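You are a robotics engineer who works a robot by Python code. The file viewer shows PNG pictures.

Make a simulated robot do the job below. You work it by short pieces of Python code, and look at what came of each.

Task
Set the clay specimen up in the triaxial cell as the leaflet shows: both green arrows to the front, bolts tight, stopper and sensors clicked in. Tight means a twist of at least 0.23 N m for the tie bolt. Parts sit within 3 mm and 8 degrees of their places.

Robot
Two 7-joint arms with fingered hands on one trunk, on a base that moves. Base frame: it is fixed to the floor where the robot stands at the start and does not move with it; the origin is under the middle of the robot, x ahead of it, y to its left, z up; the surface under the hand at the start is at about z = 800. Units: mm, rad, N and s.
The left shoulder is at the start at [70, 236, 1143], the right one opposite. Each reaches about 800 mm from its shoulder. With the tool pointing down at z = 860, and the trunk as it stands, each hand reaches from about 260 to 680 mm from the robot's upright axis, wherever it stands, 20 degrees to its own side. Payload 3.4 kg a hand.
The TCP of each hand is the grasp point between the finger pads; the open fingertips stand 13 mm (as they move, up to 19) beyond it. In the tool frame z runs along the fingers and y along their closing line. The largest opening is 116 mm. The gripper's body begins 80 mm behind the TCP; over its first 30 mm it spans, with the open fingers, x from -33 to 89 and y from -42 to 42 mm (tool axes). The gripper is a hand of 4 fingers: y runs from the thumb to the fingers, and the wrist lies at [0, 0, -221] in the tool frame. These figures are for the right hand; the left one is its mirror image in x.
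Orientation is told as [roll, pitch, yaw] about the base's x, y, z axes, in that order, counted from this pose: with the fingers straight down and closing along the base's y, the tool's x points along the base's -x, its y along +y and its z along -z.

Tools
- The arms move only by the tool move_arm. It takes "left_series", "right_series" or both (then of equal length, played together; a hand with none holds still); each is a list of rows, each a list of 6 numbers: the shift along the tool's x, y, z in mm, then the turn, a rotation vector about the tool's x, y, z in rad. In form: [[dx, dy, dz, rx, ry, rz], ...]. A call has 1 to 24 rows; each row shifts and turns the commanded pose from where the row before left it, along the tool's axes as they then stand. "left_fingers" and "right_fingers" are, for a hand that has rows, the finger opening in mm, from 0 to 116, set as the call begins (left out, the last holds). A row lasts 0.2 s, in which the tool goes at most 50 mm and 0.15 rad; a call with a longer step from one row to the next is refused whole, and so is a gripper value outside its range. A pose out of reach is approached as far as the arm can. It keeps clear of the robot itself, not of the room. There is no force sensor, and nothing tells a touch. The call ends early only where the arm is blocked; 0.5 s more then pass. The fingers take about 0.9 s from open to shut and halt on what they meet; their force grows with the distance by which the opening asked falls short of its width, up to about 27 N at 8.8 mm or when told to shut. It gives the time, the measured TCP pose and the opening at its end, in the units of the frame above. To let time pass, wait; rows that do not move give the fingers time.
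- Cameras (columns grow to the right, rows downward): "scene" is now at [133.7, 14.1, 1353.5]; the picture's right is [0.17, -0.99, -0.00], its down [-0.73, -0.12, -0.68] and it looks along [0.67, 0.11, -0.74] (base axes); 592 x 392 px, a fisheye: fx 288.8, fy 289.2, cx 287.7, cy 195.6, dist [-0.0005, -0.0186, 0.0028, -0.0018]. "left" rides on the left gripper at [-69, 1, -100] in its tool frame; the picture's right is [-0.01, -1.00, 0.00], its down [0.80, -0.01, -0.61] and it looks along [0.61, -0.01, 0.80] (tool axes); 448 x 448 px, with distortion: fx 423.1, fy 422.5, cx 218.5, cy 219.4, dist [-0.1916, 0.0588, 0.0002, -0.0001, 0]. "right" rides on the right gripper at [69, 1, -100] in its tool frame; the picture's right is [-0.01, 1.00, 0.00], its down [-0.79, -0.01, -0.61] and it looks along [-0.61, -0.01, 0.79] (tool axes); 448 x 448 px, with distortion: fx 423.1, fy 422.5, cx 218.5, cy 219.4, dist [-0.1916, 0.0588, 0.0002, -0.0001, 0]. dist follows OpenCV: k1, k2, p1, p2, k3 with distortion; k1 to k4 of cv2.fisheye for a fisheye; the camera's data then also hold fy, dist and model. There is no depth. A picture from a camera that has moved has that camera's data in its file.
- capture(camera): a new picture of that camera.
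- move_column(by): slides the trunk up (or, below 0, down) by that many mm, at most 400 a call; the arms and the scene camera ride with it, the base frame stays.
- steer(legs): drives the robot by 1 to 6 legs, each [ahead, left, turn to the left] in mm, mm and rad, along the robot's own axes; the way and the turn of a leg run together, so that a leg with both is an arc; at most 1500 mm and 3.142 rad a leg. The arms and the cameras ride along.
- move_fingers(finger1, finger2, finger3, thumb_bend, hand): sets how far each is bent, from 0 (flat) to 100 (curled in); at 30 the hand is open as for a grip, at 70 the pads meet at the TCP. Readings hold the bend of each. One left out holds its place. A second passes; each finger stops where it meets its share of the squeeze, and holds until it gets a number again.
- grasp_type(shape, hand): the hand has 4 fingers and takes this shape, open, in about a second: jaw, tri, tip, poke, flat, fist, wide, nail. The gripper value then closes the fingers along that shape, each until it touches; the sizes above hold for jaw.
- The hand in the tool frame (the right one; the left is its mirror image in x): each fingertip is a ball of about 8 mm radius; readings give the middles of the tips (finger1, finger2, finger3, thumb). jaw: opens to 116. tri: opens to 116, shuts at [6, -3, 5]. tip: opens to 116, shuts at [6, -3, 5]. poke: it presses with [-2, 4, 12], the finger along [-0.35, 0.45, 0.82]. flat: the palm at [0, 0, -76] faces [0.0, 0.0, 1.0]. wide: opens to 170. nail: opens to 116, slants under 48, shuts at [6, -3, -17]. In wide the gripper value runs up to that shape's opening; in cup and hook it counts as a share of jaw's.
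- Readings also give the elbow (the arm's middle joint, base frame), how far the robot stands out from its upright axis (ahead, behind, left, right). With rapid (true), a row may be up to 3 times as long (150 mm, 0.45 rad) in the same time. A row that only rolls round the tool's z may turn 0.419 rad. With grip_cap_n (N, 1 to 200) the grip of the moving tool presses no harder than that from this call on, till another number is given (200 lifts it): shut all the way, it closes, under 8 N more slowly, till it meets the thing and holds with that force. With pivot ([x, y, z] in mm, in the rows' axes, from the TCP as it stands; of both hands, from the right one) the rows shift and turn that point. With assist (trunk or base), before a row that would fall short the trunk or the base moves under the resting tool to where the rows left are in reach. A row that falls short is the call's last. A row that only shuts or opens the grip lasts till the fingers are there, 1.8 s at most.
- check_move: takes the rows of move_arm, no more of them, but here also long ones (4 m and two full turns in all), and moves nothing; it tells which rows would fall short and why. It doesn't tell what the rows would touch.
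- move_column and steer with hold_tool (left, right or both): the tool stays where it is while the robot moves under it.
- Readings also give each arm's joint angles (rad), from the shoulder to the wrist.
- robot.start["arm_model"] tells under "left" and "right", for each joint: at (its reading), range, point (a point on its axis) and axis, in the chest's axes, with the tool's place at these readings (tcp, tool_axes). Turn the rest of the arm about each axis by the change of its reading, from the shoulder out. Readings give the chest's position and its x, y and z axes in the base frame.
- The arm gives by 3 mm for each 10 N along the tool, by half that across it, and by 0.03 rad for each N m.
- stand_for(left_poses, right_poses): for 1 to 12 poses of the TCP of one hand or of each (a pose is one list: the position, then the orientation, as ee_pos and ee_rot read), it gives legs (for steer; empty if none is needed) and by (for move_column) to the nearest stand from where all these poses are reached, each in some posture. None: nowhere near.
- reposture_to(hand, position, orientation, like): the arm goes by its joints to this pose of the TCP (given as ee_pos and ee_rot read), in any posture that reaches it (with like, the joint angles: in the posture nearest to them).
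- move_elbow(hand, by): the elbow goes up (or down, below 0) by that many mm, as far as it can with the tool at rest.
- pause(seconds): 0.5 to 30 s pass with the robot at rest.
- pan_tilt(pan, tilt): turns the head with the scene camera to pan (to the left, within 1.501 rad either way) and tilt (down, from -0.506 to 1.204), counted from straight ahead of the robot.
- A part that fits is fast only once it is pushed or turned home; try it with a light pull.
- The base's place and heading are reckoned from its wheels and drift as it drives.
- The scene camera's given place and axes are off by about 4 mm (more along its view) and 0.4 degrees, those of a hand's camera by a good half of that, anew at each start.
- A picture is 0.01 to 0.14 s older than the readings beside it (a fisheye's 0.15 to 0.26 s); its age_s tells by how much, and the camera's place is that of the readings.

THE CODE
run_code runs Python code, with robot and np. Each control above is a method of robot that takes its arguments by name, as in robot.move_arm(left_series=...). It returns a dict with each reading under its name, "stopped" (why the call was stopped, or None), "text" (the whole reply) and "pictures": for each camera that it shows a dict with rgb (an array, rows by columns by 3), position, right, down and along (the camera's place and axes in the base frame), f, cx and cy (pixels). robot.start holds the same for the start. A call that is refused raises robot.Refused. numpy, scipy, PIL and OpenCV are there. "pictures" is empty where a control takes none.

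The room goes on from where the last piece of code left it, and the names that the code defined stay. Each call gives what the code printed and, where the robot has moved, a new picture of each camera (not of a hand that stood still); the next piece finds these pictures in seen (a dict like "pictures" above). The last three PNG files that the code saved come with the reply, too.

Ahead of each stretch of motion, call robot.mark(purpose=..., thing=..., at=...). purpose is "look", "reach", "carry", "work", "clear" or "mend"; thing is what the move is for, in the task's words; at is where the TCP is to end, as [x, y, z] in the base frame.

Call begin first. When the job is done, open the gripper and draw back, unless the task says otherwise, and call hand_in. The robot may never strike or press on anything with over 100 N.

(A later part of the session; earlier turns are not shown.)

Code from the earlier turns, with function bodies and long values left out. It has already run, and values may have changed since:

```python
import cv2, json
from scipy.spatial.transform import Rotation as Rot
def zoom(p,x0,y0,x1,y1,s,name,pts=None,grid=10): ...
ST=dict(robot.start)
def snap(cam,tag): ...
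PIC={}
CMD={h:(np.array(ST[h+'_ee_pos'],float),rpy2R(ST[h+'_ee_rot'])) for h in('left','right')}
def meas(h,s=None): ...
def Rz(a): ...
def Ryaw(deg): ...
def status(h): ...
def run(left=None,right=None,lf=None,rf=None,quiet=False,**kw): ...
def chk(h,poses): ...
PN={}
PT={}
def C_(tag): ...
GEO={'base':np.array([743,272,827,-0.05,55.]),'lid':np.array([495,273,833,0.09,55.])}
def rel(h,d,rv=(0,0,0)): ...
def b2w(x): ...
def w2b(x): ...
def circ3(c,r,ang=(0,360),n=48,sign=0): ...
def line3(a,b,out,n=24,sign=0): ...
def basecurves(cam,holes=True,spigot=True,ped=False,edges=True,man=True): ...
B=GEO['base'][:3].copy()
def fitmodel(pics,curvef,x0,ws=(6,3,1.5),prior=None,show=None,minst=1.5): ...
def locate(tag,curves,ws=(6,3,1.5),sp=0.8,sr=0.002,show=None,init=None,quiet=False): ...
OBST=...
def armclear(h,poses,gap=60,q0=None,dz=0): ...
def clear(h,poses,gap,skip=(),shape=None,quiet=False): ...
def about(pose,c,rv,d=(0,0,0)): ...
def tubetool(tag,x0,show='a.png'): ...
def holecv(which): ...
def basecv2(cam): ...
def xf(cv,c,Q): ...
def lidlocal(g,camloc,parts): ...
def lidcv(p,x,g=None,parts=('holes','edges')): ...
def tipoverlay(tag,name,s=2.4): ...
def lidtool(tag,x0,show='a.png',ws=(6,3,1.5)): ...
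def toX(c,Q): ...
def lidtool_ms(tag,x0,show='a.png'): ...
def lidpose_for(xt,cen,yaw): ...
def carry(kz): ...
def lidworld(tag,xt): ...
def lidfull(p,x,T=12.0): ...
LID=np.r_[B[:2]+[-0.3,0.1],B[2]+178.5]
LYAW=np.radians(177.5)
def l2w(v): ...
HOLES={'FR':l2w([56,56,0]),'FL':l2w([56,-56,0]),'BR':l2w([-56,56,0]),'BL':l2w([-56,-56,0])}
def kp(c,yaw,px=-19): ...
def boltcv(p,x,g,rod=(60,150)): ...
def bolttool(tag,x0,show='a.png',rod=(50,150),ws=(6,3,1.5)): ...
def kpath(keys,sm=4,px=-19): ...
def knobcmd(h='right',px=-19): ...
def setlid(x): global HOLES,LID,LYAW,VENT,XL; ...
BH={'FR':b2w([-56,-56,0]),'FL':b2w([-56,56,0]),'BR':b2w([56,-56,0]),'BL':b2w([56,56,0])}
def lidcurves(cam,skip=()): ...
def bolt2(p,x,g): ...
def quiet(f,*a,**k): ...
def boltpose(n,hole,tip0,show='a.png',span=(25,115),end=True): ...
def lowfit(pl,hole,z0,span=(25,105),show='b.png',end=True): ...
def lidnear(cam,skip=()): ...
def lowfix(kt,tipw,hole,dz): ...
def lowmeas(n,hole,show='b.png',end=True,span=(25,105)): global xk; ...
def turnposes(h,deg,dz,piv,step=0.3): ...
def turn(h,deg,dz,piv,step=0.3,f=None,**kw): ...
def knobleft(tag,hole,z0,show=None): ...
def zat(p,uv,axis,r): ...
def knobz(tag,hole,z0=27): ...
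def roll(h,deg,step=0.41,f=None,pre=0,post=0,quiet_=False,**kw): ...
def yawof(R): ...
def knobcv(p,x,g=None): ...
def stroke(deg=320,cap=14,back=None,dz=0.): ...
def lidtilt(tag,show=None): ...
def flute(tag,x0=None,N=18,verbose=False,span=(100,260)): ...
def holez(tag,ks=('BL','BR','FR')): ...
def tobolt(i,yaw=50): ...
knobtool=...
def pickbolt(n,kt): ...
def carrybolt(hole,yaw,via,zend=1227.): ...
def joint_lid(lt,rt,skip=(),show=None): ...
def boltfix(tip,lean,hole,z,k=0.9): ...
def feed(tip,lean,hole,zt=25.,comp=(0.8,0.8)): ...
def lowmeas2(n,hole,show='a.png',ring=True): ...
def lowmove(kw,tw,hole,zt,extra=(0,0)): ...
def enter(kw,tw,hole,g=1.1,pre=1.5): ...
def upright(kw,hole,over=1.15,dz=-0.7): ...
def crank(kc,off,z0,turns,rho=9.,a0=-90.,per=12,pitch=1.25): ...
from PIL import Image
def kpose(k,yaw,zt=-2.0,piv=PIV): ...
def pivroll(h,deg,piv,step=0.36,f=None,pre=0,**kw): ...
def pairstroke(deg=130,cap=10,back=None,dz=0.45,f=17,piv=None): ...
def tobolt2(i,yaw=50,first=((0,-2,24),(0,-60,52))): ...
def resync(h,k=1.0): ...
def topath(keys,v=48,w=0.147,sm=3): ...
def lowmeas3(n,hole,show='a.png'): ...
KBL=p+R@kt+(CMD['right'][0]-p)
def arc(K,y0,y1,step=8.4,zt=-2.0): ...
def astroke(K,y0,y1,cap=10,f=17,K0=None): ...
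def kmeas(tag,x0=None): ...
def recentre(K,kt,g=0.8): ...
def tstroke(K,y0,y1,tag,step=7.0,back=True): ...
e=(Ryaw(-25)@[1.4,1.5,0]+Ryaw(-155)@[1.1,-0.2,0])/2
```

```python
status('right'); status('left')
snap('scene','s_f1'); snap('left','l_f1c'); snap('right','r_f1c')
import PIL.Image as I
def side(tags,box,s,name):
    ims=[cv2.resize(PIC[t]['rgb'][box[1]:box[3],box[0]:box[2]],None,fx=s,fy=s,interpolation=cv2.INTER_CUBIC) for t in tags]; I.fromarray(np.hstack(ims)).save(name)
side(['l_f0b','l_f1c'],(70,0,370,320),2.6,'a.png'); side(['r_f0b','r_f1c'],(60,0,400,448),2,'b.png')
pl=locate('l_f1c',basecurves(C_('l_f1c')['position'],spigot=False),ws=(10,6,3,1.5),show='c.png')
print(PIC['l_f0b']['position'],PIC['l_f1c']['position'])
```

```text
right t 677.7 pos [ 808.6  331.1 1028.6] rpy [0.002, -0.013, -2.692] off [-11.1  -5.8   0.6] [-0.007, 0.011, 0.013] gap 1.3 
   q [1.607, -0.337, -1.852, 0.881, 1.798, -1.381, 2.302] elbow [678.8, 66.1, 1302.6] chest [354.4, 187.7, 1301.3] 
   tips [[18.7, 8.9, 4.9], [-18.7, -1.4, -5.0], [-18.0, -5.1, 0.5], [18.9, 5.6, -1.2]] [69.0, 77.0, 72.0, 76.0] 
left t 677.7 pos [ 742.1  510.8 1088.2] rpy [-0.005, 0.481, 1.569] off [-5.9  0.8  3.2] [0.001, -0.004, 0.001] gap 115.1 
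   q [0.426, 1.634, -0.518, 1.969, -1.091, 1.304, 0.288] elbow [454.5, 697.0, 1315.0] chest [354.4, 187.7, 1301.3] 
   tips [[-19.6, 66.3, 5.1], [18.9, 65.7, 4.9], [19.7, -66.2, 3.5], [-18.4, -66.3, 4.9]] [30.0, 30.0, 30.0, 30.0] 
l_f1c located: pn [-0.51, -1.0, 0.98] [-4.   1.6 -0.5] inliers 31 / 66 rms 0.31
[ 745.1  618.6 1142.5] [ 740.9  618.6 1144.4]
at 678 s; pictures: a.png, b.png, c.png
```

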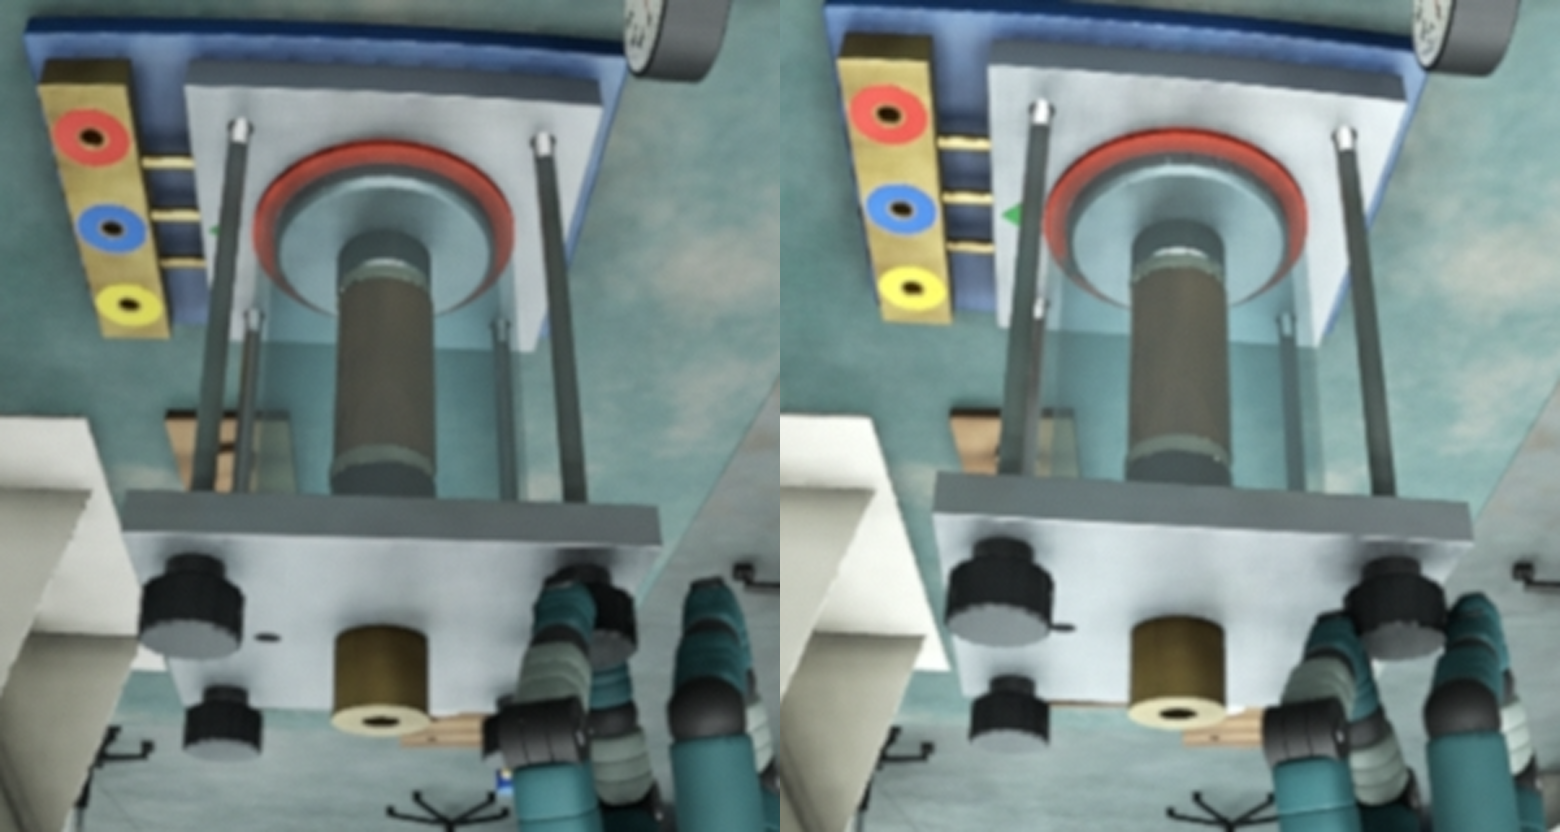

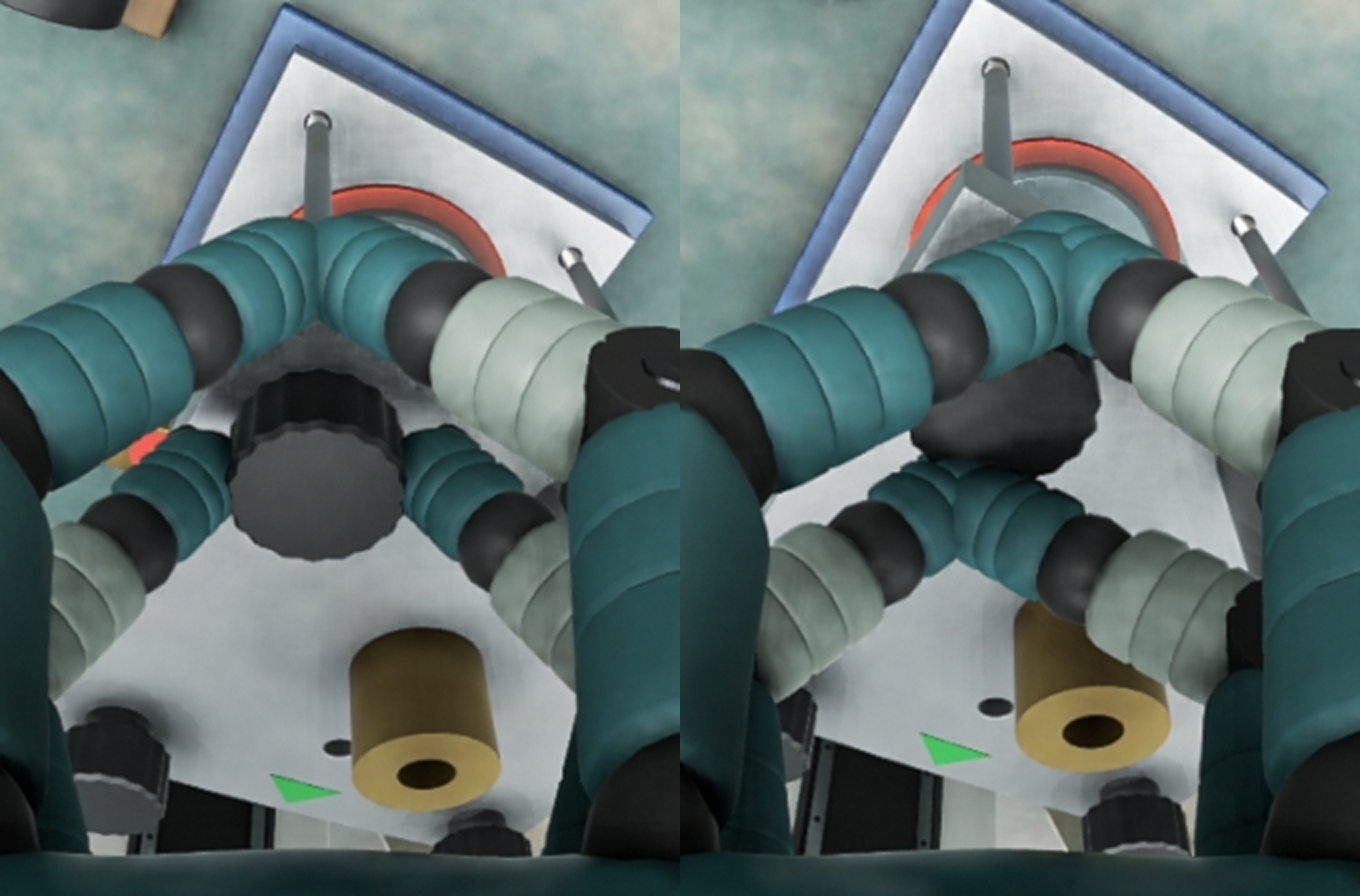

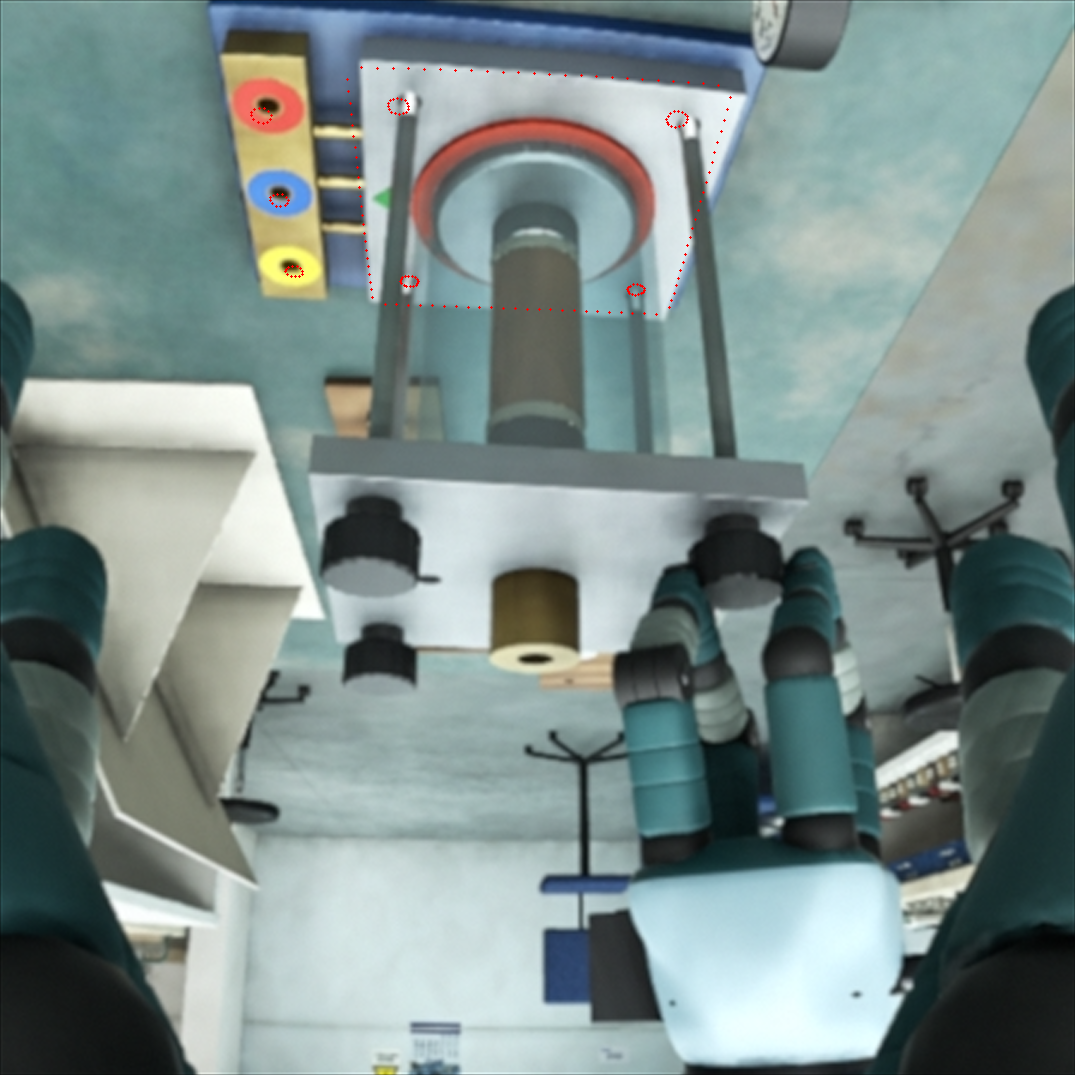

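```python
print(GEO['base'],[ (k,PN[k].round(4).tolist()) for k in ('l_e145','l_e146','l_f0b')])
G0=GEO['base'].copy(); PT0={k:PT[k].copy() for k in ('mR','mB','mY')}; B0=B.copy()
MANL={k:w2b(PT[k]) for k in PT0}; print(MANL)
def basemodel(p,x,man=True,holes=False):
    Q=Rot.from_rotvec([x[4],x[5],0]).as_matrix()@Rz(x[3]); h=75.2; cv=[]
    for k in range(4):
        K=Rz(k*np.pi/2); cv.append(line3(K@[h,-h,0],K@[h,h,0],K@[1,0,0],sign=-1))
    if man: cv+=[circ3(MANL[n],4.1,n=12,sign=1) for n in MANL]
    return xf(cv,x[:3],Q)
PN['l_f1c']=PN['l_f0b'].copy(); pl=C_('l_f1c')
x=fitmodel([pl],basemodel,np.r_[B+[0,4,0],G0[3]-0.06,0,0],ws=(6,4,2.5,1.5),prior=[10,10,1,.1,.02,.02],show='a.png'); print('shift',x[:3]-B,'yaw',np.degrees(x[3:]))
import os; print(sorted(os.listdir('.')))
print([t for t in PIC if PIC[t]['cam']=='scene'])
```

```text
[743.6 274.  826.7  -0.   56. ] [('l_e145', [-0.4273, 0.4889, 0.0407, 0.0008, 0.0009, -0.0006]), ('l_e146', [-0.4456, 0.5314, 0.0232, 0.0009, 0.0008, -0.0006]), ('l_f0b', [-0.4621, 0.4926, 0.0188, 0.0009, 0.0008, -0.0006])]
{'mR': array([-112.1,   50. ,   -0.1]), 'mB': array([-111.9,   -0.1,    0. ]), 'mY': array([-112. ,  -50.1,    0.1])}
fit [746.179, 279.889, 827.343, -0.098, 0.003, 0.001] med 0.12 [115]
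shift [2.6 5.9 0.6] yaw [-5.6  0.2  0. ]
['.link', '.mark', '.new', '.shown', 'a.png', 'b.png', 'c.png', 'l_n0.png', 'leaf.png', 'now.json', 'parts.png', 'pics', 'printed.txt', 'r.png', 'r_n0.png', 's_n0.png']
['S0', 'S1', 'S2', 'S3', 'S4', 'S7', 'S10', 'S12', 'S18', 'S24', 'S53', 's_ring0', 's_ring1', 's_tube0', 's_lid7', 's_b0', 's_b1', 's_b3', 's_b4', 's_b7', 's_b34', 's_n0', 's_n3', 's_f1']
at 678 s; pictures: a.png
```

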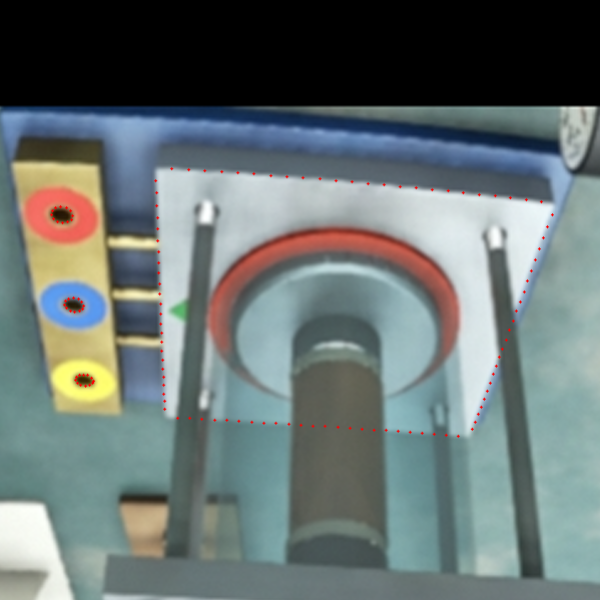

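View leaf.png

```text
The path leaf.png is not an absolute path, it should start with `/`. Maybe you meant /leaf.png?
```

```python
print(os.getcwd()); im=Image.open('leaf.png'); im.save('a.png'); print(im.size)
Image.fromarray(PIC['S0']['rgb']).resize((1480,980),Image.LANCZOS).save('b.png')
```

```text
/workdir/runs/start0
(1250, 975)
at 678 s; pictures: a.png, b.png
```

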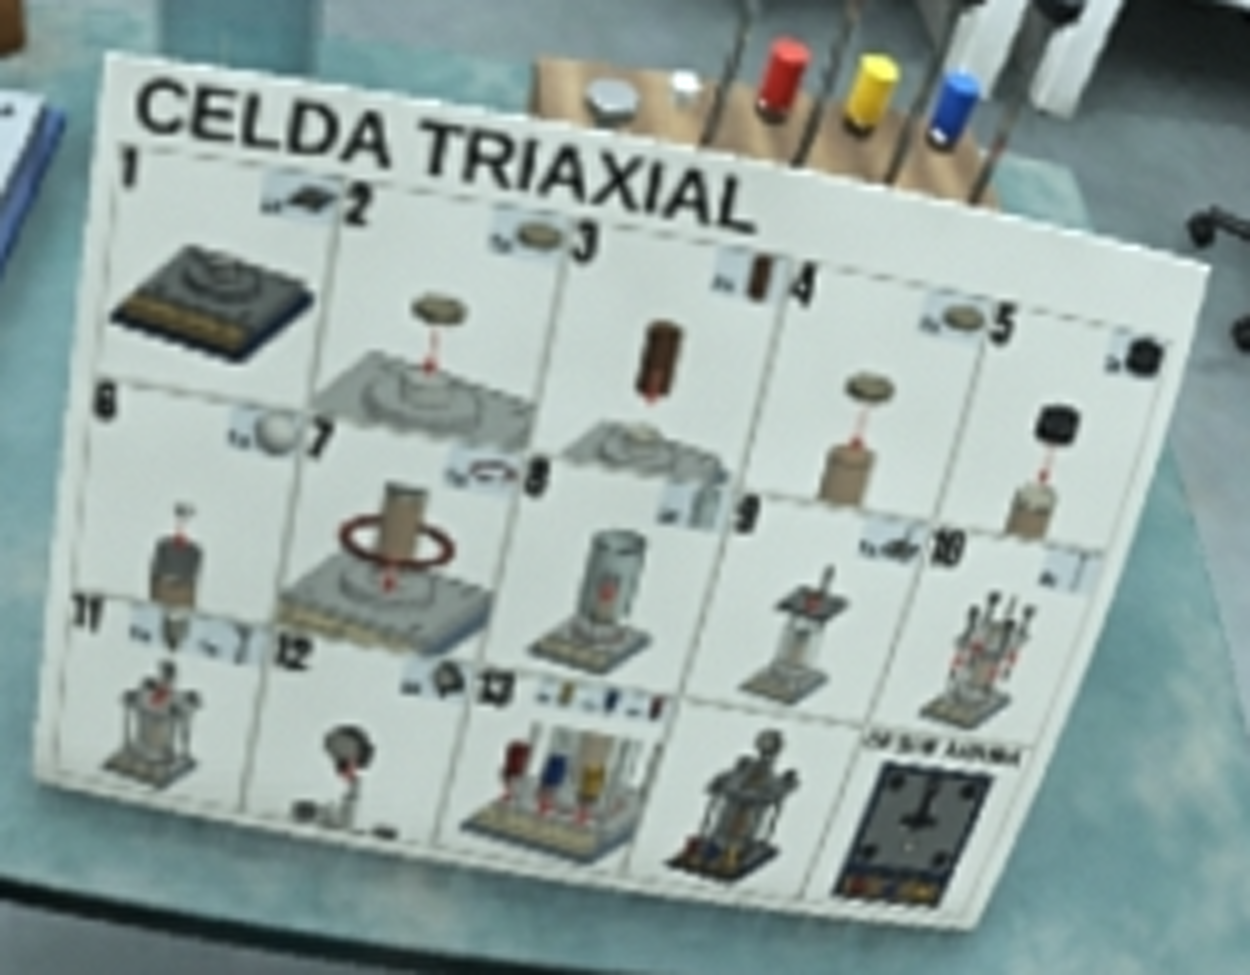

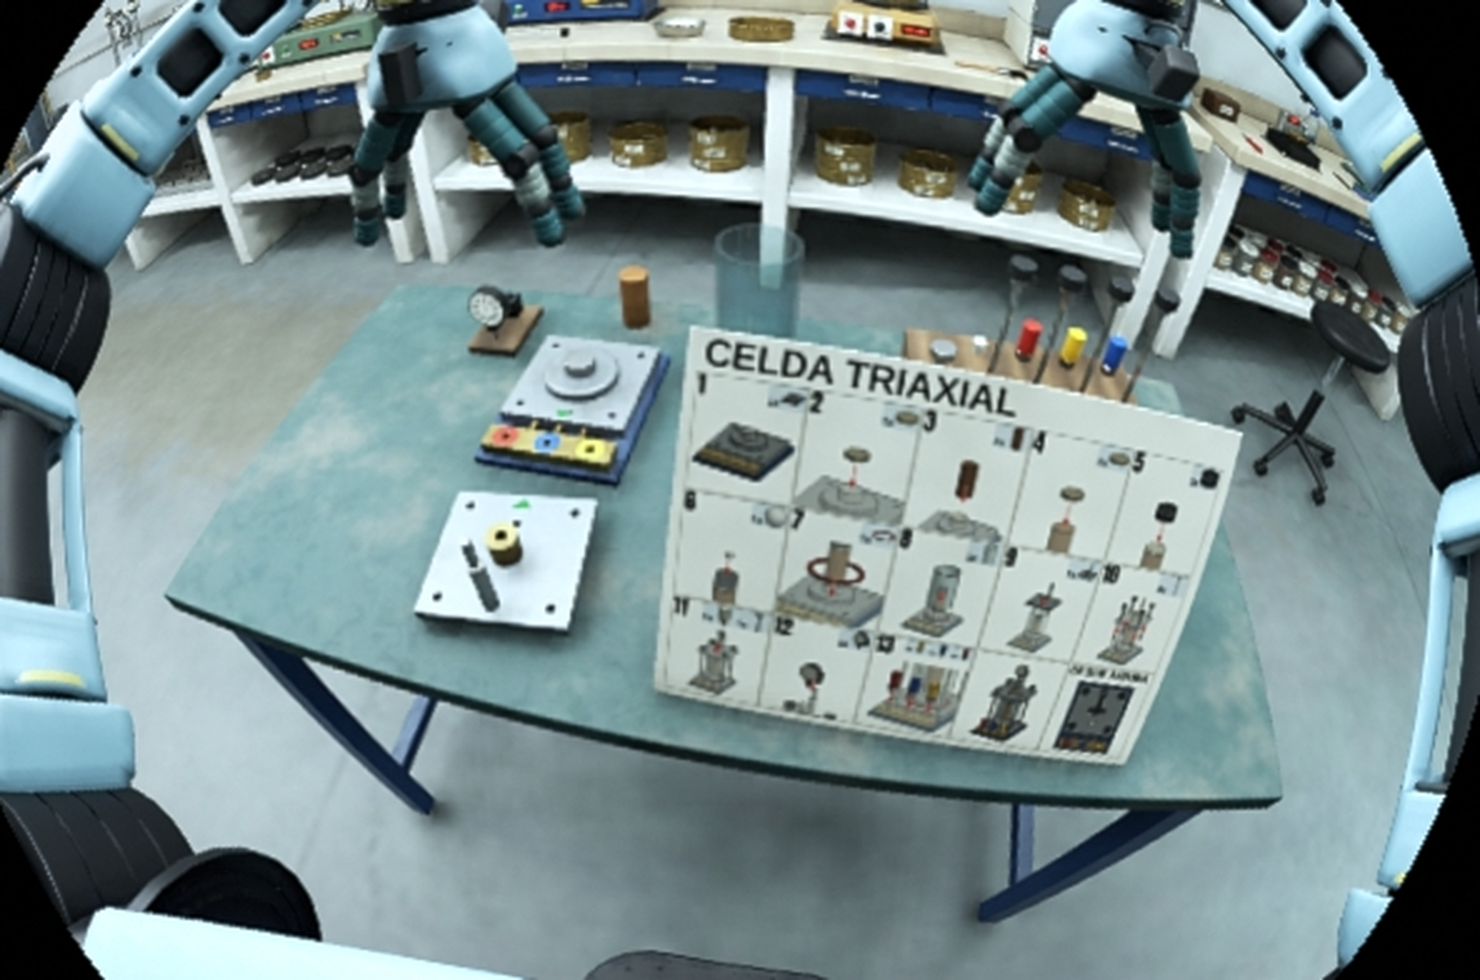

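```python
LREL=np.r_[w2b(LID),LYAW-G0[3]]; print('lid rel',LREL)
def setbase(x):
    global B,BH
    g=GEO['base'].copy(); g[:2]=x[:2]; g[3]=x[3]; GEO['base']=g; B=g[:3].copy()
    BH={'FR':b2w([-56,-56,0]),'FL':b2w([-56,56,0]),'BR':b2w([56,-56,0]),'BL':b2w([56,56,0])}
    for k in MANL: PT[k]=b2w(MANL[k])
    setlid(np.r_[b2w(LREL[:3]),g[3]+LREL[3],0,0])
    OBST['post']=(l2w([-58.4,0,0])[:2],8,LID[2],LID[2]+93); OBST['bush']=(LID[:2],16,LID[2],LID[2]+28.6); OBST['tube']=(B[:2],52,800,993)
    for k in HOLES: OBST['k'+k]=(HOLES[k][:2],15,LID[2],LID[2]+24)
    print('base',B.round(1),'yaw %.2f'%np.degrees(g[3]))
setbase(x); print(HOLES,BH)
p,R=meas('right'); print('knob in tool by geometry',R.T@(HOLES['BL']+[0,0,23]-p))
for yaw in (-154,-145,-135,-125,-115):
    print(yaw,[clear('right',[(p,Ryaw(yaw))],g,quiet=True)['post'][0] for g in (0,12,24,36)])
```

```text
lid rel [ -0.4  -0.1 178.5   3.1]
base [746.2 279.9 826.7] yaw -5.62
{'FR': array([ 684.3,  230. , 1005.2]), 'FL': array([ 695.9,  341.4, 1005.2]), 'BR': array([ 795.7,  218.4, 1005.2]), 'BL': array([ 807.3,  329.8, 1005.2])} {'FR': array([685. , 229.6, 826.7]), 'FL': array([695.9, 341.1, 826.7]), 'BR': array([796.4, 218.7, 826.7]), 'BL': array([807.4, 330.1, 826.7])}
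knob in tool by geometry [-1.7  0.6  0.4]
-154 [-1, -5, -7, -7]
-145 [2, 0, 0, 0]
-135 [7, 7, 7, 7]
-125 [13, 13, 13, 14]
-115 [18, 18, 18, 19]
at 678 s; pictures: none, as the robot has not moved
```

```python
robot.mark(purpose='mend',thing='tie bolt',at=[float(v) for v in kpose(HOLES['BL']+[0,0,24],-35)[0]])
p,R=meas('right'); p0,R0_=CMD['right']; d=(p-p0)*[0.95,0.95,0]
run(right=[(p0+d*t,R0_) for t in (0.4,0.8,1)],quiet=True); status('right')
snap('left','l_f2'); snap('right','r_f2'); PN['l_f2']=PN['l_f0b'].copy()
x=fitmodel([C_('l_f2')],basemodel,np.r_[B,GEO['base'][3],0,0],ws=(4,2.5,1.5),prior=[10,10,1,.1,.02,.02]); print('shift',x[:3]-B,'yaw',np.degrees(x[3:]))
```

```text
right t 678.8 pos [ 809.1  329.9 1031.1] rpy [-0.003, 0.0, -2.708] off [-0.1 -1.5  3.1] [0.003, 0.001, -0.003] gap 0.2 
   q [1.63, -0.288, -1.843, 0.979, 1.785, -1.36, 2.367] elbow [683.0, 55.0, 1310.4] chest [360.2, 191.3, 1301.9] 
   tips [[19.0, 6.1, 6.8], [-18.8, -3.3, -2.0], [-18.7, -10.0, 4.0], [19.3, -2.7, 2.0]] [70.0, 77.0, 69.0, 72.0] 
fit [746.872, 279.196, 827.298, -0.097, 0.0, -0.001] med 0.10 [115]
shift [ 0.7 -0.7  0.6] yaw [-5.5  0.  -0. ]
at 679 s; pictures: scene, left
```

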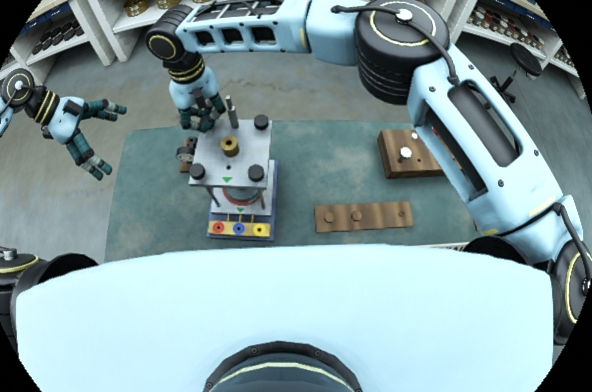

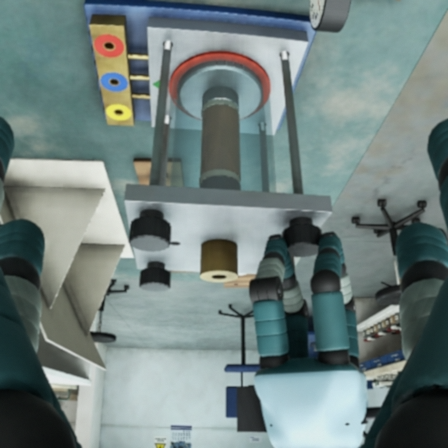

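```python
setbase(x)
roll('right',-32,step=0.2,f=7,pre=1,quiet_=True)
KBL=np.r_[CMD['right'][0][:2]+[-0.8,-0.6],1030.3]; y0=yawof(CMD['right'][1]); p0=CMD['right'][0]
ps=[]
for t in np.linspace(0,1,13)[1:]:
    yaw=y0+(-32-y0)*t; s=min(1,t*1.5); s=s*s*(3-2*s); ps.append((kpose(KBL,yaw)[0]*s+p0*(1-s),Ryaw(yaw)))
clear('right',ps,36,skip=('kBL',)); chk('right',ps)
run(right=ps,rf=36); snap('right','r_f3'); kt=kmeas('r_f3'); snap('left','l_f3')
```

```text
base [746.9 279.2 826.7] yaw -5.55
clearance {'post': (10, 11), 'bush': (16, 11), 'tube': (22, 1), 'kFL': (36, 8), 'lid': (9, 0)}
check: every row is in reach
right fingertips at the last pose, as now bent (base frame): [[783.0, 358.0, 1023.0], [815.0, 338.0, 1023.0], [802.0, 317.0, 1023.0], [771.0, 338.0, 1023.0]]
right t 683.7 pos [ 792.6  339.  1029.3] rpy [-0.001, -0.001, -0.559] off [ 0.4 -2.2  1. ] [-0.001, -0.0, -0.0] gap 36.1 
   q [1.597, -0.293, -1.791, 1.025, 1.71, -1.388, 0.283] elbow [683.5, 55.0, 1304.1] chest [361.8, 191.1, 1301.0] 
   tips [[19.1, 26.0, 4.7], [-19.5, 26.3, 4.9], [-19.2, -26.0, 4.0], [19.0, -26.2, 4.0]] [58.0, 58.0, 57.0, 57.0] 
r_f3 knob in tool [-17.3, -0.6, -1.4] phase hand 13.0 world 1.0 yaw -32.03 gap 36.1 tips [[-19.5, 26.3, 4.9], [-19.2, -26.0, 4.0]]
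at 684 s; pictures: scene, right
```

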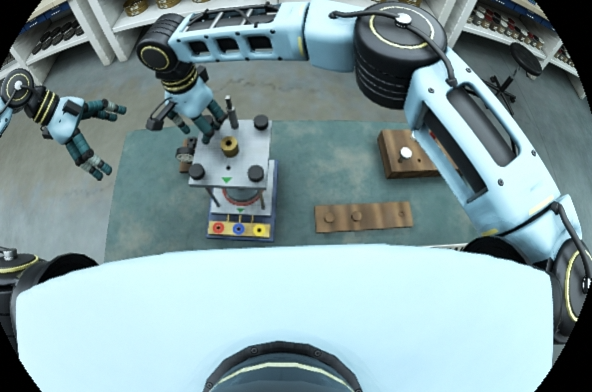

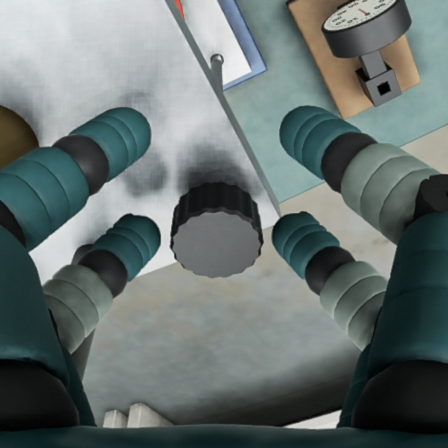

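```python
robot.mark(purpose='work',thing='tie bolt',at=[float(v) for v in CMD['right'][0]])
def lag():
    p,R=meas('right'); return (p-CMD['right'][0]).round(1).tolist(),np.round(Rot.from_matrix(R@CMD['right'][1].T).as_rotvec(),4).tolist(),ST['right_joint angles'][-1]
def kph(tag,x0=None):
    x0=np.r_[19.2,-0.3,2.] if x0 is None else x0
    kt=quiet(knobtool,tag,x0,zp=1.0,show=None); ph,yaw=quiet(flute,tag,x0=Ryaw(0)@kt,span=(118,242)); return kt,(ph+yaw)%20,yaw
def tstep(tag,deg,prev,n=2):
    p,R=CMD['right']; c=p+R@np.array([-19.3,-0.3,0]); r=run(right=[about((p,R),c,R[:,2]*np.radians(deg)*(i+1)/n) for i in range(n)],quiet=True)
    snap('right',tag); kt,ph,yaw=kph(tag); dk=(prev[0]-ph+3)%20-3
    print(tag,'hand turned %.1f knob turned %.1f (mod 20)'%(prev[1]-yaw,dk),'knob in tool',kt.round(1).tolist(),'lag',lag(),r['stopped']); return (ph,yaw),dk,kt
run(right=[rel('right',[1.6,-0.2,1.0])]*2,quiet=True); run(right=[CMD['right']],rf=0,grip_cap_n=200,quiet=True)
snap('right','r_f4'); kt,ph,yaw=kph('r_f4'); print(kt.round(1),ph,yaw,lag()); prev=(ph,yaw)
prev,dk,kt=tstep('r_f5',14,prev)
side(['r_f4','r_f5'],(130,150,310,310),4,'a.png')
```

```text
[-19.3   0.2  -2.3] 1.4118624450111739 -32.142932306839185 ([0.8, -3.1, -0.5], [-0.0017, 0.0011, -0.0025], 0.291)
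r_f5 hand turned 13.1 knob turned 0.0 (mod 20) knob in tool [-18.4, 0.3, -2.4] lag ([1.5, -3.6, -0.3], [-0.0014, -0.0014, 0.0129], 0.506) None
at 693 s; pictures: scene, right, a.png
```

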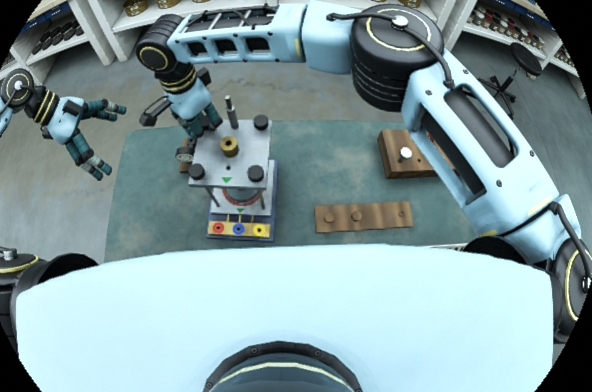

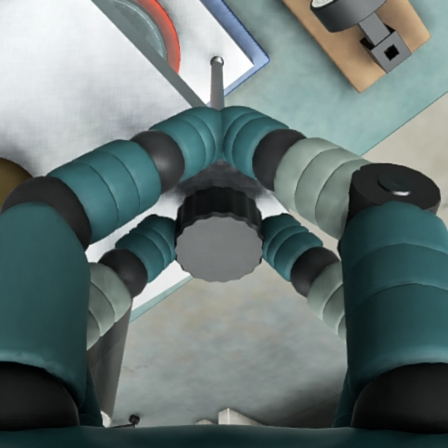

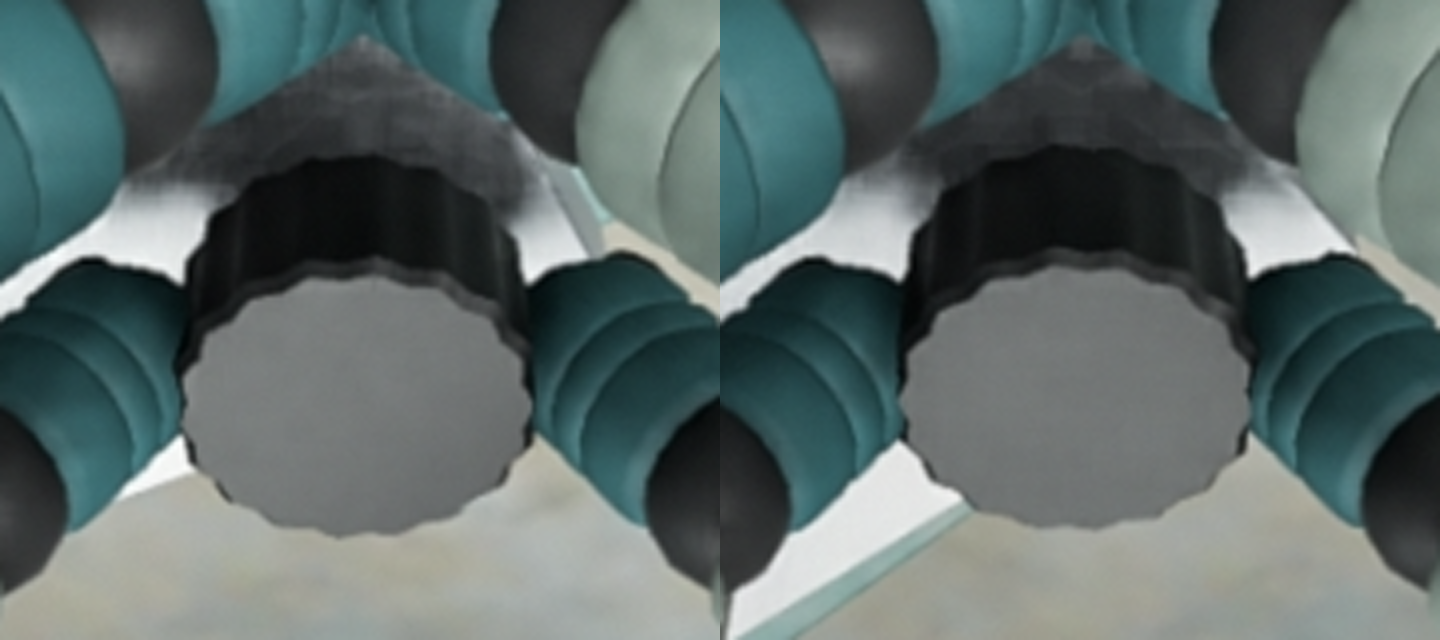

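```python
resync('right',0.6)
def hop(K,yaw,via=(),lift=34,v=40,zt=-2.0,hover=0.):
    p0=CMD['right'][0]; y0=yawof(CMD['right'][1]); e=kpose(K,yaw,zt)[0]+[0,0,hover]; zz=LID[2]+24+lift
    keys=[(p0,y0),(np.r_[p0[:2],zz-8],y0)]+[(np.r_[w[:2],zz+(w[3] if len(w)>3 else 0)],w[2]) for w in via]+[(np.r_[e[:2],zz-8],yaw),(e,yaw)]
    return [CMD['right']]+topath(keys,v=v,sm=2)
K=HOLES['FR']+[0.8,0.3,24.6]
ps=hop(K,40,via=[(745,325,-35),(700,265,10)],hover=0); print(len(ps),[np.round(a[0]).tolist() for a in ps])
clear('right',ps,38); clear('right',ps[3:-3],38); chk('right',ps); armclear('right',ps,38)
```

```text
14 [[795.0, 343.0, 1027.0], [794.0, 343.0, 1048.0], [761.0, 331.0, 1061.0], [740.0, 319.0, 1063.0], [732.0, 308.0, 1063.0], [724.0, 297.0, 1063.0], [716.0, 286.0, 1063.0], [708.0, 275.0, 1063.0], [700.0, 264.0, 1063.0], [692.0, 252.0, 1061.0], [684.0, 239.0, 1059.0], [676.0, 226.0, 1057.0], [671.0, 217.0, 1041.0], [671.0, 217.0, 1028.0]]
clearance {'post': (20, 0), 'bush': (14, 2), 'tube': (21, 0), 'kFL': (21, 5), 'kFR': (3, 13), 'kBL': (3, 0), 'lid': (8, 0)}
clearance {'post': (46, 0), 'bush': (16, 0), 'kFL': (21, 2), 'kFR': (18, 7), 'kBL': (28, 0), 'lid': (40, 7)}
check: every row is in reach
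right fingertips at the last pose, as now bent (base frame): [[651.0, 209.0, 1022.0], [672.0, 244.0, 1023.0], [696.0, 214.0, 1023.0], [658.0, 202.0, 1024.0]]
right leaflet clearance (107, 'hand', 13) max ik err 0.0 end q [1.65, 0.21, -1.8, 1.99, 1.56, -1.34, -0.51] elbow [ 699.  -78. 1318.]
at 696 s; pictures: scene
```

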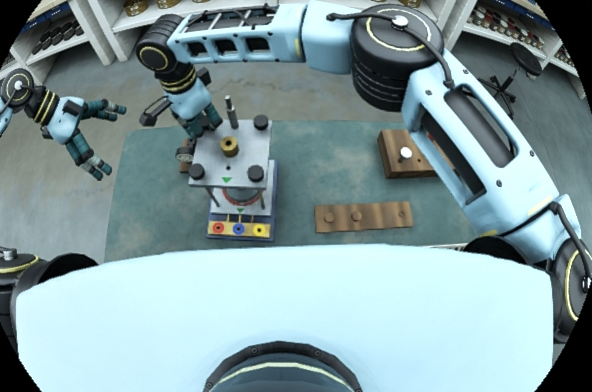

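```python
robot.mark(purpose='reach',thing='tie bolt',at=[float(v) for v in ps[-1][0]])
run(right=ps,rf=46); snap('right','r_g0'); snap('left','l_g0'); kt,ph,yaw=kph('r_g0'); print(kt,ph,yaw)
PN['l_g0']=PN['l_f0b'].copy(); x=fitmodel([C_('l_g0')],basemodel,np.r_[B,GEO['base'][3],0,0],ws=(4,2.5,1.5),prior=[10,10,1,.1,.02,.02]); print('shift',x[:3]-B,'yaw',np.degrees(x[3:]))
for k in ('FL','BL','BR'): knobz('l_g0',k,23.3)
```

```text
right t 700.4 pos [ 669.9  216.2 1027.8] rpy [-0.001, -0.003, 0.687] off [-1.1 -1.2  0. ] [0.001, -0.003, -0.011] gap 44.3 
   q [1.67, 0.213, -1.81, 2.009, 1.562, -1.33, -0.48] elbow [698.9, -79.8, 1323.2] chest [362.4, 190.2, 1302.8] 
   tips [[18.8, 30.7, 5.2], [-18.6, 30.7, 4.2], [-18.9, -31.8, 4.5], [19.1, -30.5, 4.4]] [54.0, 54.0, 54.0, 55.0] 
[-19.4  -1.4  -1.8] 6.979239296605833 39.36220052548756
fit [746.625, 279.355, 826.444, -0.101, 0.001, 0.002] med 0.13 [112]
shift [-0.2  0.2 -0.3] yaw [-5.8  0.1  0.1]
l_g0 knob top 22.67
l_g0 knob top 22.58
l_g0 knob top 23.66
at 700 s; pictures: scene, right
```

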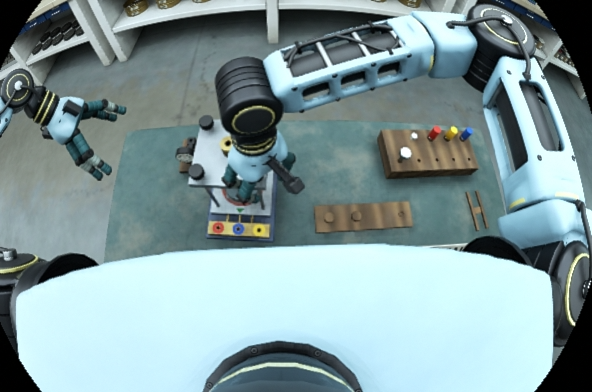

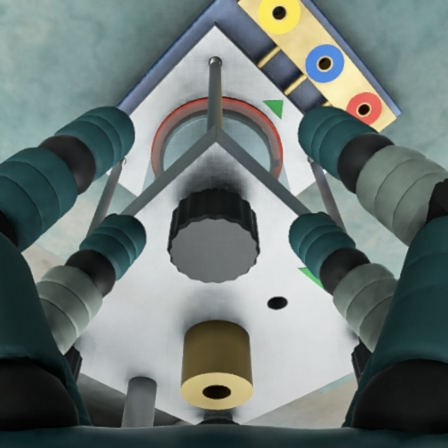

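```python
robot.mark(purpose='work',thing='tie bolt',at=[float(v) for v in CMD['right'][0]])
def tighten(n,kt,ymin,first=30,maxn=12):
    d=kt-[-19.6,-0.3,-2.3]; d=np.where(abs(d)>0.5,d,0)
    run(right=[rel('right',d)]*2,rf=0,grip_cap_n=200,quiet=True)
    snap('right','r_%s_0'%n); kt,ph,yaw=kph('r_%s_0'%n); prev=(ph,yaw); l0=lag()[1][2]; print('gripped',kt.round(1),round(ph,1),lag()); deg=first; tot=0
    for i in range(1,maxn+1):
        if yawof(CMD['right'][1])-deg<ymin: print('end of stroke'); return False
        prev,dk,kt=tstep('r_%s_%d'%(n,i),deg,prev,n=int(np.ceil(deg/7.6))); dl=lag()[1][2]-l0; print('     lag change %.4f'%dl)
        if deg==14 and dk<3: print('slipping'); return True
        if abs(kt[0]+19.4)>2.0: print('off centre'); return False
        if abs(dk-deg%20)>4 or dl>0.006: deg=14
tighten('g1',kt,-150)
```

```text
gripped [-19.5  -1.3  -2.7] 7.0 ([-1.7, 0.2, -1.1], [0.0019, -0.0023, -0.0111], -0.482)
r_g1_1 hand turned 29.3 knob turned 7.4 (mod 20) knob in tool [-19.8, -1.2, -3.1] lag ([-1.5, 0.3, -0.6], [-0.0013, 0.0018, 0.0005], 0.042) None
     lag change 0.0116
r_g1_2 hand turned 14.3 knob turned 13.8 (mod 20) knob in tool [-20.0, -1.3, -2.9] lag ([-1.4, 0.6, 0.6], [0.0022, 0.0028, -0.0052], 0.29) None
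     lag change 0.0059
r_g1_3 hand turned 14.0 knob turned 12.9 (mod 20) knob in tool [-19.9, -1.3, -3.1] lag ([-1.5, 0.9, -0.5], [0.0016, -0.0016, -0.0058], 0.539) None
     lag change 0.0053
r_g1_4 hand turned 13.6 knob turned 11.1 (mod 20) knob in tool [-19.9, -1.4, -3.0] lag ([-1.5, -1.4, -0.8], [0.0024, 0.002, 0.0015], 0.768) None
     lag change 0.0126
r_g1_5 hand turned 14.0 knob turned 10.0 (mod 20) knob in tool [-19.4, -1.1, -3.2] lag ([-1.4, -0.8, -0.5], [0.0015, 0.0028, 0.0009], 1.002) None
     lag change 0.0120
r_g1_6 hand turned 14.0 knob turned 12.4 (mod 20) knob in tool [-19.1, -1.0, -3.3] lag ([-1.2, -0.8, -0.5], [0.003, 0.0029, 0.0012], 1.234) None
     lag change 0.0123
r_g1_7 hand turned 13.7 knob turned 10.0 (mod 20) knob in tool [-19.4, -1.0, -2.9] lag ([-0.4, -0.3, -0.4], [0.0004, 0.0022, 0.0065], 1.459) None
     lag change 0.0176
r_g1_8 hand turned 14.2 knob turned 11.5 (mod 20) knob in tool [-19.6, -0.9, -2.7] lag ([-1.2, -0.4, 0.1], [-0.001, 0.001, 0.0039], 1.693) None
     lag change 0.0150
r_g1_9 hand turned 13.8 knob turned 11.0 (mod 20) knob in tool [-19.1, -1.0, -2.9] lag ([-1.0, -0.8, -0.1], [-0.0002, 0.0041, 0.0072], 1.916) None
     lag change 0.0183
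r_g1_10 hand turned 13.9 knob turned 10.5 (mod 20) knob in tool [-19.2, -1.0, -2.7] lag ([-1.1, -0.6, -0.6], [0.0017, 0.0036, 0.0086], 2.143) None
     lag change 0.0197
r_g1_11 hand turned 14.0 knob turned 10.7 (mod 20) knob in tool [-19.0, -1.0, -2.5] lag ([-0.5, -0.2, -1.6], [0.0019, 0.0023, 0.0089], 2.374) None
     lag change 0.0200
r_g1_12 hand turned 14.3 knob turned 9.2 (mod 20) knob in tool [-16.6, -1.1, -2.4] lag ([-3.2, -2.6, -0.4], [0.0007, 0.0042, 0.0043], 2.616) None
     lag change 0.0154
off centre
at 735 s; pictures: scene, right
```

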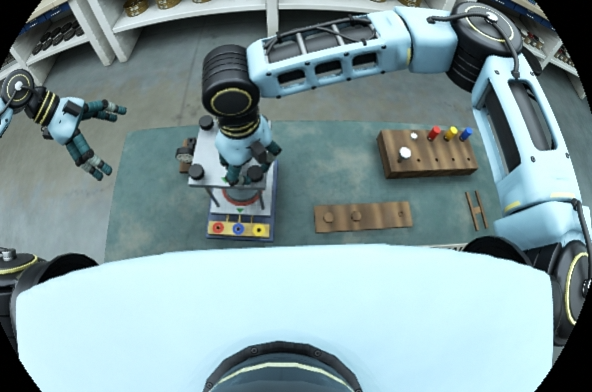

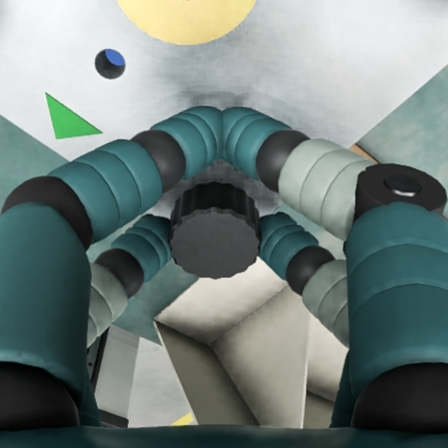

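```python
snap('left','l_g2'); PN['l_g2']=PN['l_f0b'].copy(); x=fitmodel([C_('l_g2')],basemodel,np.r_[B,GEO['base'][3],0,0],ws=(4,2.5,1.5),prior=[10,10,1,.1,.02,.02]); print('shift',x[:3]-B,'yaw',np.degrees(x[3:])); setbase(x)
for k in ('FL','BL','BR'): knobz('l_g2',k,23.3)
# the wrist was 0.011 rad behind my record before loading; put the record right
CMD['right']=(CMD['right'][0]+[-1.1,-0.6,-0.3],Rz(-0.008)@CMD['right'][1])
K=HOLES['BR']+[1.0,0.0,24.6]
ps=hop(K,146,via=[(712,215,-100),(760,190,20),(800,195,125)]); print(len(ps),[np.round(a[0]).tolist() for a in ps])
clear('right',ps,44); clear('right',ps[3:-3],44); chk('right',ps); armclear('right',ps,44)
```

```text
fit [746.725, 279.414, 826.436, -0.1, 0.002, 0.002] med 0.13 [114]
shift [-0.1  0.2 -0.3] yaw [-5.7  0.1  0.1]
base [746.7 279.4 826.7] yaw -5.72
l_g2 knob top 22.67
l_g2 knob top 22.30
l_g2 knob top 23.82
38 [[701.0, 239.0, 1027.0], [701.0, 239.0, 1049.0], [703.0, 234.0, 1057.0], [705.0, 230.0, 1058.0], [707.0, 225.0, 1060.0], [709.0, 221.0, 1061.0], [712.0, 216.0, 1063.0], [714.0, 214.0, 1063.0], [718.0, 212.0, 1063.0], [721.0, 210.0, 1063.0], [725.0, 208.0, 1063.0], [728.0, 207.0, 1063.0], [731.0, 205.0, 1063.0], [735.0, 203.0, 1063.0], [738.0, 202.0, 1063.0], [741.0, 200.0, 1063.0], [745.0, 198.0, 1063.0], [748.0, 196.0, 1063.0], [751.0, 195.0, 1063.0], [755.0, 193.0, 1063.0], [758.0, 191.0, 1063.0], [761.0, 190.0, 1063.0], [764.0, 191.0, 1063.0], [768.0, 191.0, 1063.0], [771.0, 191.0, 1063.0], [774.0, 192.0, 1063.0], [777.0, 192.0, 1063.0], [780.0, 193.0, 1063.0], [784.0, 193.0, 1063.0], [787.0, 193.0, 1063.0], [790.0, 194.0, 1063.0], [793.0, 194.0, 1063.0], [796.0, 195.0, 1063.0], [800.0, 195.0, 1063.0], [804.0, 199.0, 1061.0], [809.0, 204.0, 1057.0], [813.0, 207.0, 1042.0], [813.0, 207.0, 1028.0]]
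clearance {'post': (7, 37), 'bush': (23, 0), 'tube': (20, 0), 'kFL': (33, 0), 'kBR': (6, 37), 'kFR': (5, 0), 'lid': (8, 0)}
clearance {'post': (18, 13), 'bush': (26, 9), 'kBR': (19, 31), 'kFR': (16, 0), 'lid': (40, 0)}
check: every row is in reach
right fingertips at the last pose, as now bent (base frame): [[749.0, 183.0, 1059.0], [770.0, 216.0, 1059.0], [794.0, 187.0, 1059.0], [754.0, 176.0, 1060.0]]
right leaflet clearance (147, 'hand', 8) max ik err 0.0 end q [1.55, 0.18, -1.72, 1.47, 1.57, -1.42, -2.84] elbow [ 699.  -72. 1296.]
at 740 s; pictures: scene
```

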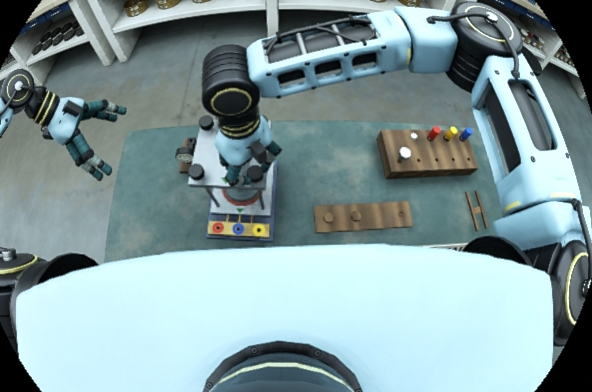

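```python
robot.mark(purpose='reach',thing='tie bolt',at=[float(v) for v in ps[-1][0]])
run(right=ps,rf=42); snap('right','r_h0'); kt,ph,yaw=kph('r_h0'); print(kt,ph,yaw)
KBR=K.copy(); e=CMD['right'][1]@(kt-[-19.5,-0.3,-2.6]); KBR+=e*[0.9,0.9,0.7]; print(KBR)
robot.mark(purpose='work',thing='tie bolt',at=[float(v) for v in kpose(KBR,17)[0]])
clear('right',[kpose(KBR,y) for y in (146,16)],36,skip=('kBR',))
r=run(right=[kpose(KBR,146)]*2+arc(KBR,146,16),rf=17,grip_cap_n=10,quiet=True)
snap('right','r_h1'); kt,ph,yaw=kph('r_h1'); print(kt.round(1),ph,yaw,lag()); snap('left','l_h1'); knobz('l_h1','BR',23.4)
```

```text
right t 750.1 pos [ 812.7  205.8 1027.7] rpy [-0.001, -0.002, 2.554] off [-0.2 -1.  -0.1] [0.002, 0.001, 0.006] gap 41.9 
   q [1.541, 0.199, -1.703, 1.496, 1.553, -1.428, -2.833] elbow [701.1, -77.9, 1294.8] chest [361.2, 189.7, 1304.6] 
   tips [[19.3, 28.4, 5.4], [-19.1, 28.9, 5.6], [-18.8, -28.7, 5.0], [18.6, -28.8, 4.9]] [56.0, 55.0, 56.0, 55.0] 
[-18.6  -0.3  -2.8] 0.9560115625267258 146.33342087641225
[ 797.8  217.4 1029.9]
clearance {'post': (5, 1), 'bush': (12, 1), 'tube': (21, 1), 'kFR': (44, 1), 'lid': (9, 0)}
[-19.4  -0.2  -2.7] 10.426769867227748 15.813635145610723 ([-1.1, -1.3, -0.2], [0.0016, 0.0015, -0.0033], -0.438)
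l_h1 knob top 22.78
at 759 s; pictures: scene, right
```

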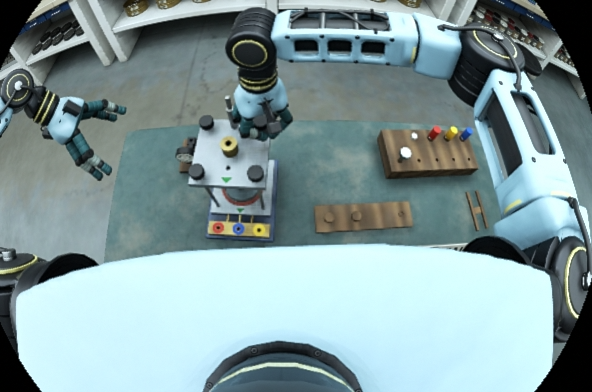

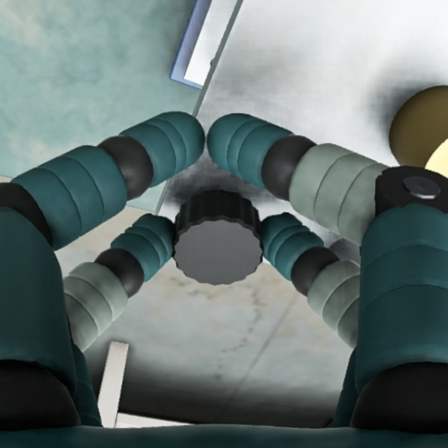

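```python
def lstroke(K,y0,y1,tag,prevph):
    cur=yawof(CMD['right'][1]); r=run(right=[CMD['right']]+arc(K,cur,y0),rf=34,quiet=True)
    snap('right','r_'+tag+'o'); kt,ph0,yaw0=kph('r_'+tag+'o')
    e=CMD['right'][1]@(kt-[-19.5,-0.3,-2.6]); K+=e*[0.5,0.5,0.5]
    r=run(right=[kpose(K,y0)]+arc(K,y0,y1),rf=17,grip_cap_n=10,quiet=True)
    snap('right','r_'+tag); kt1,ph,yaw=kph('r_'+tag); print('open',kt.round(1),'end',kt1.round(1),'phase before %.1f (%.1f) after %.1f, behind the hand by %.1f mod 20'%(ph0,prevph,ph,(ph-(ph0+yaw-yaw0)+5)%20-5),lag(),r['stopped']); return ph
ph=lstroke(KBR,146,16,'h2',ph)
```

```text
open [-19.1  -0.2  -2.2] end [-18.9  -0.2  -2.2] phase before 10.4 (10.4) after 3.1, behind the hand by 2.4 mod 20 ([0.3, -1.0, -0.7], [0.0018, -0.0026, 0.0057], -0.443) None
at 769 s; pictures: scene, right
```

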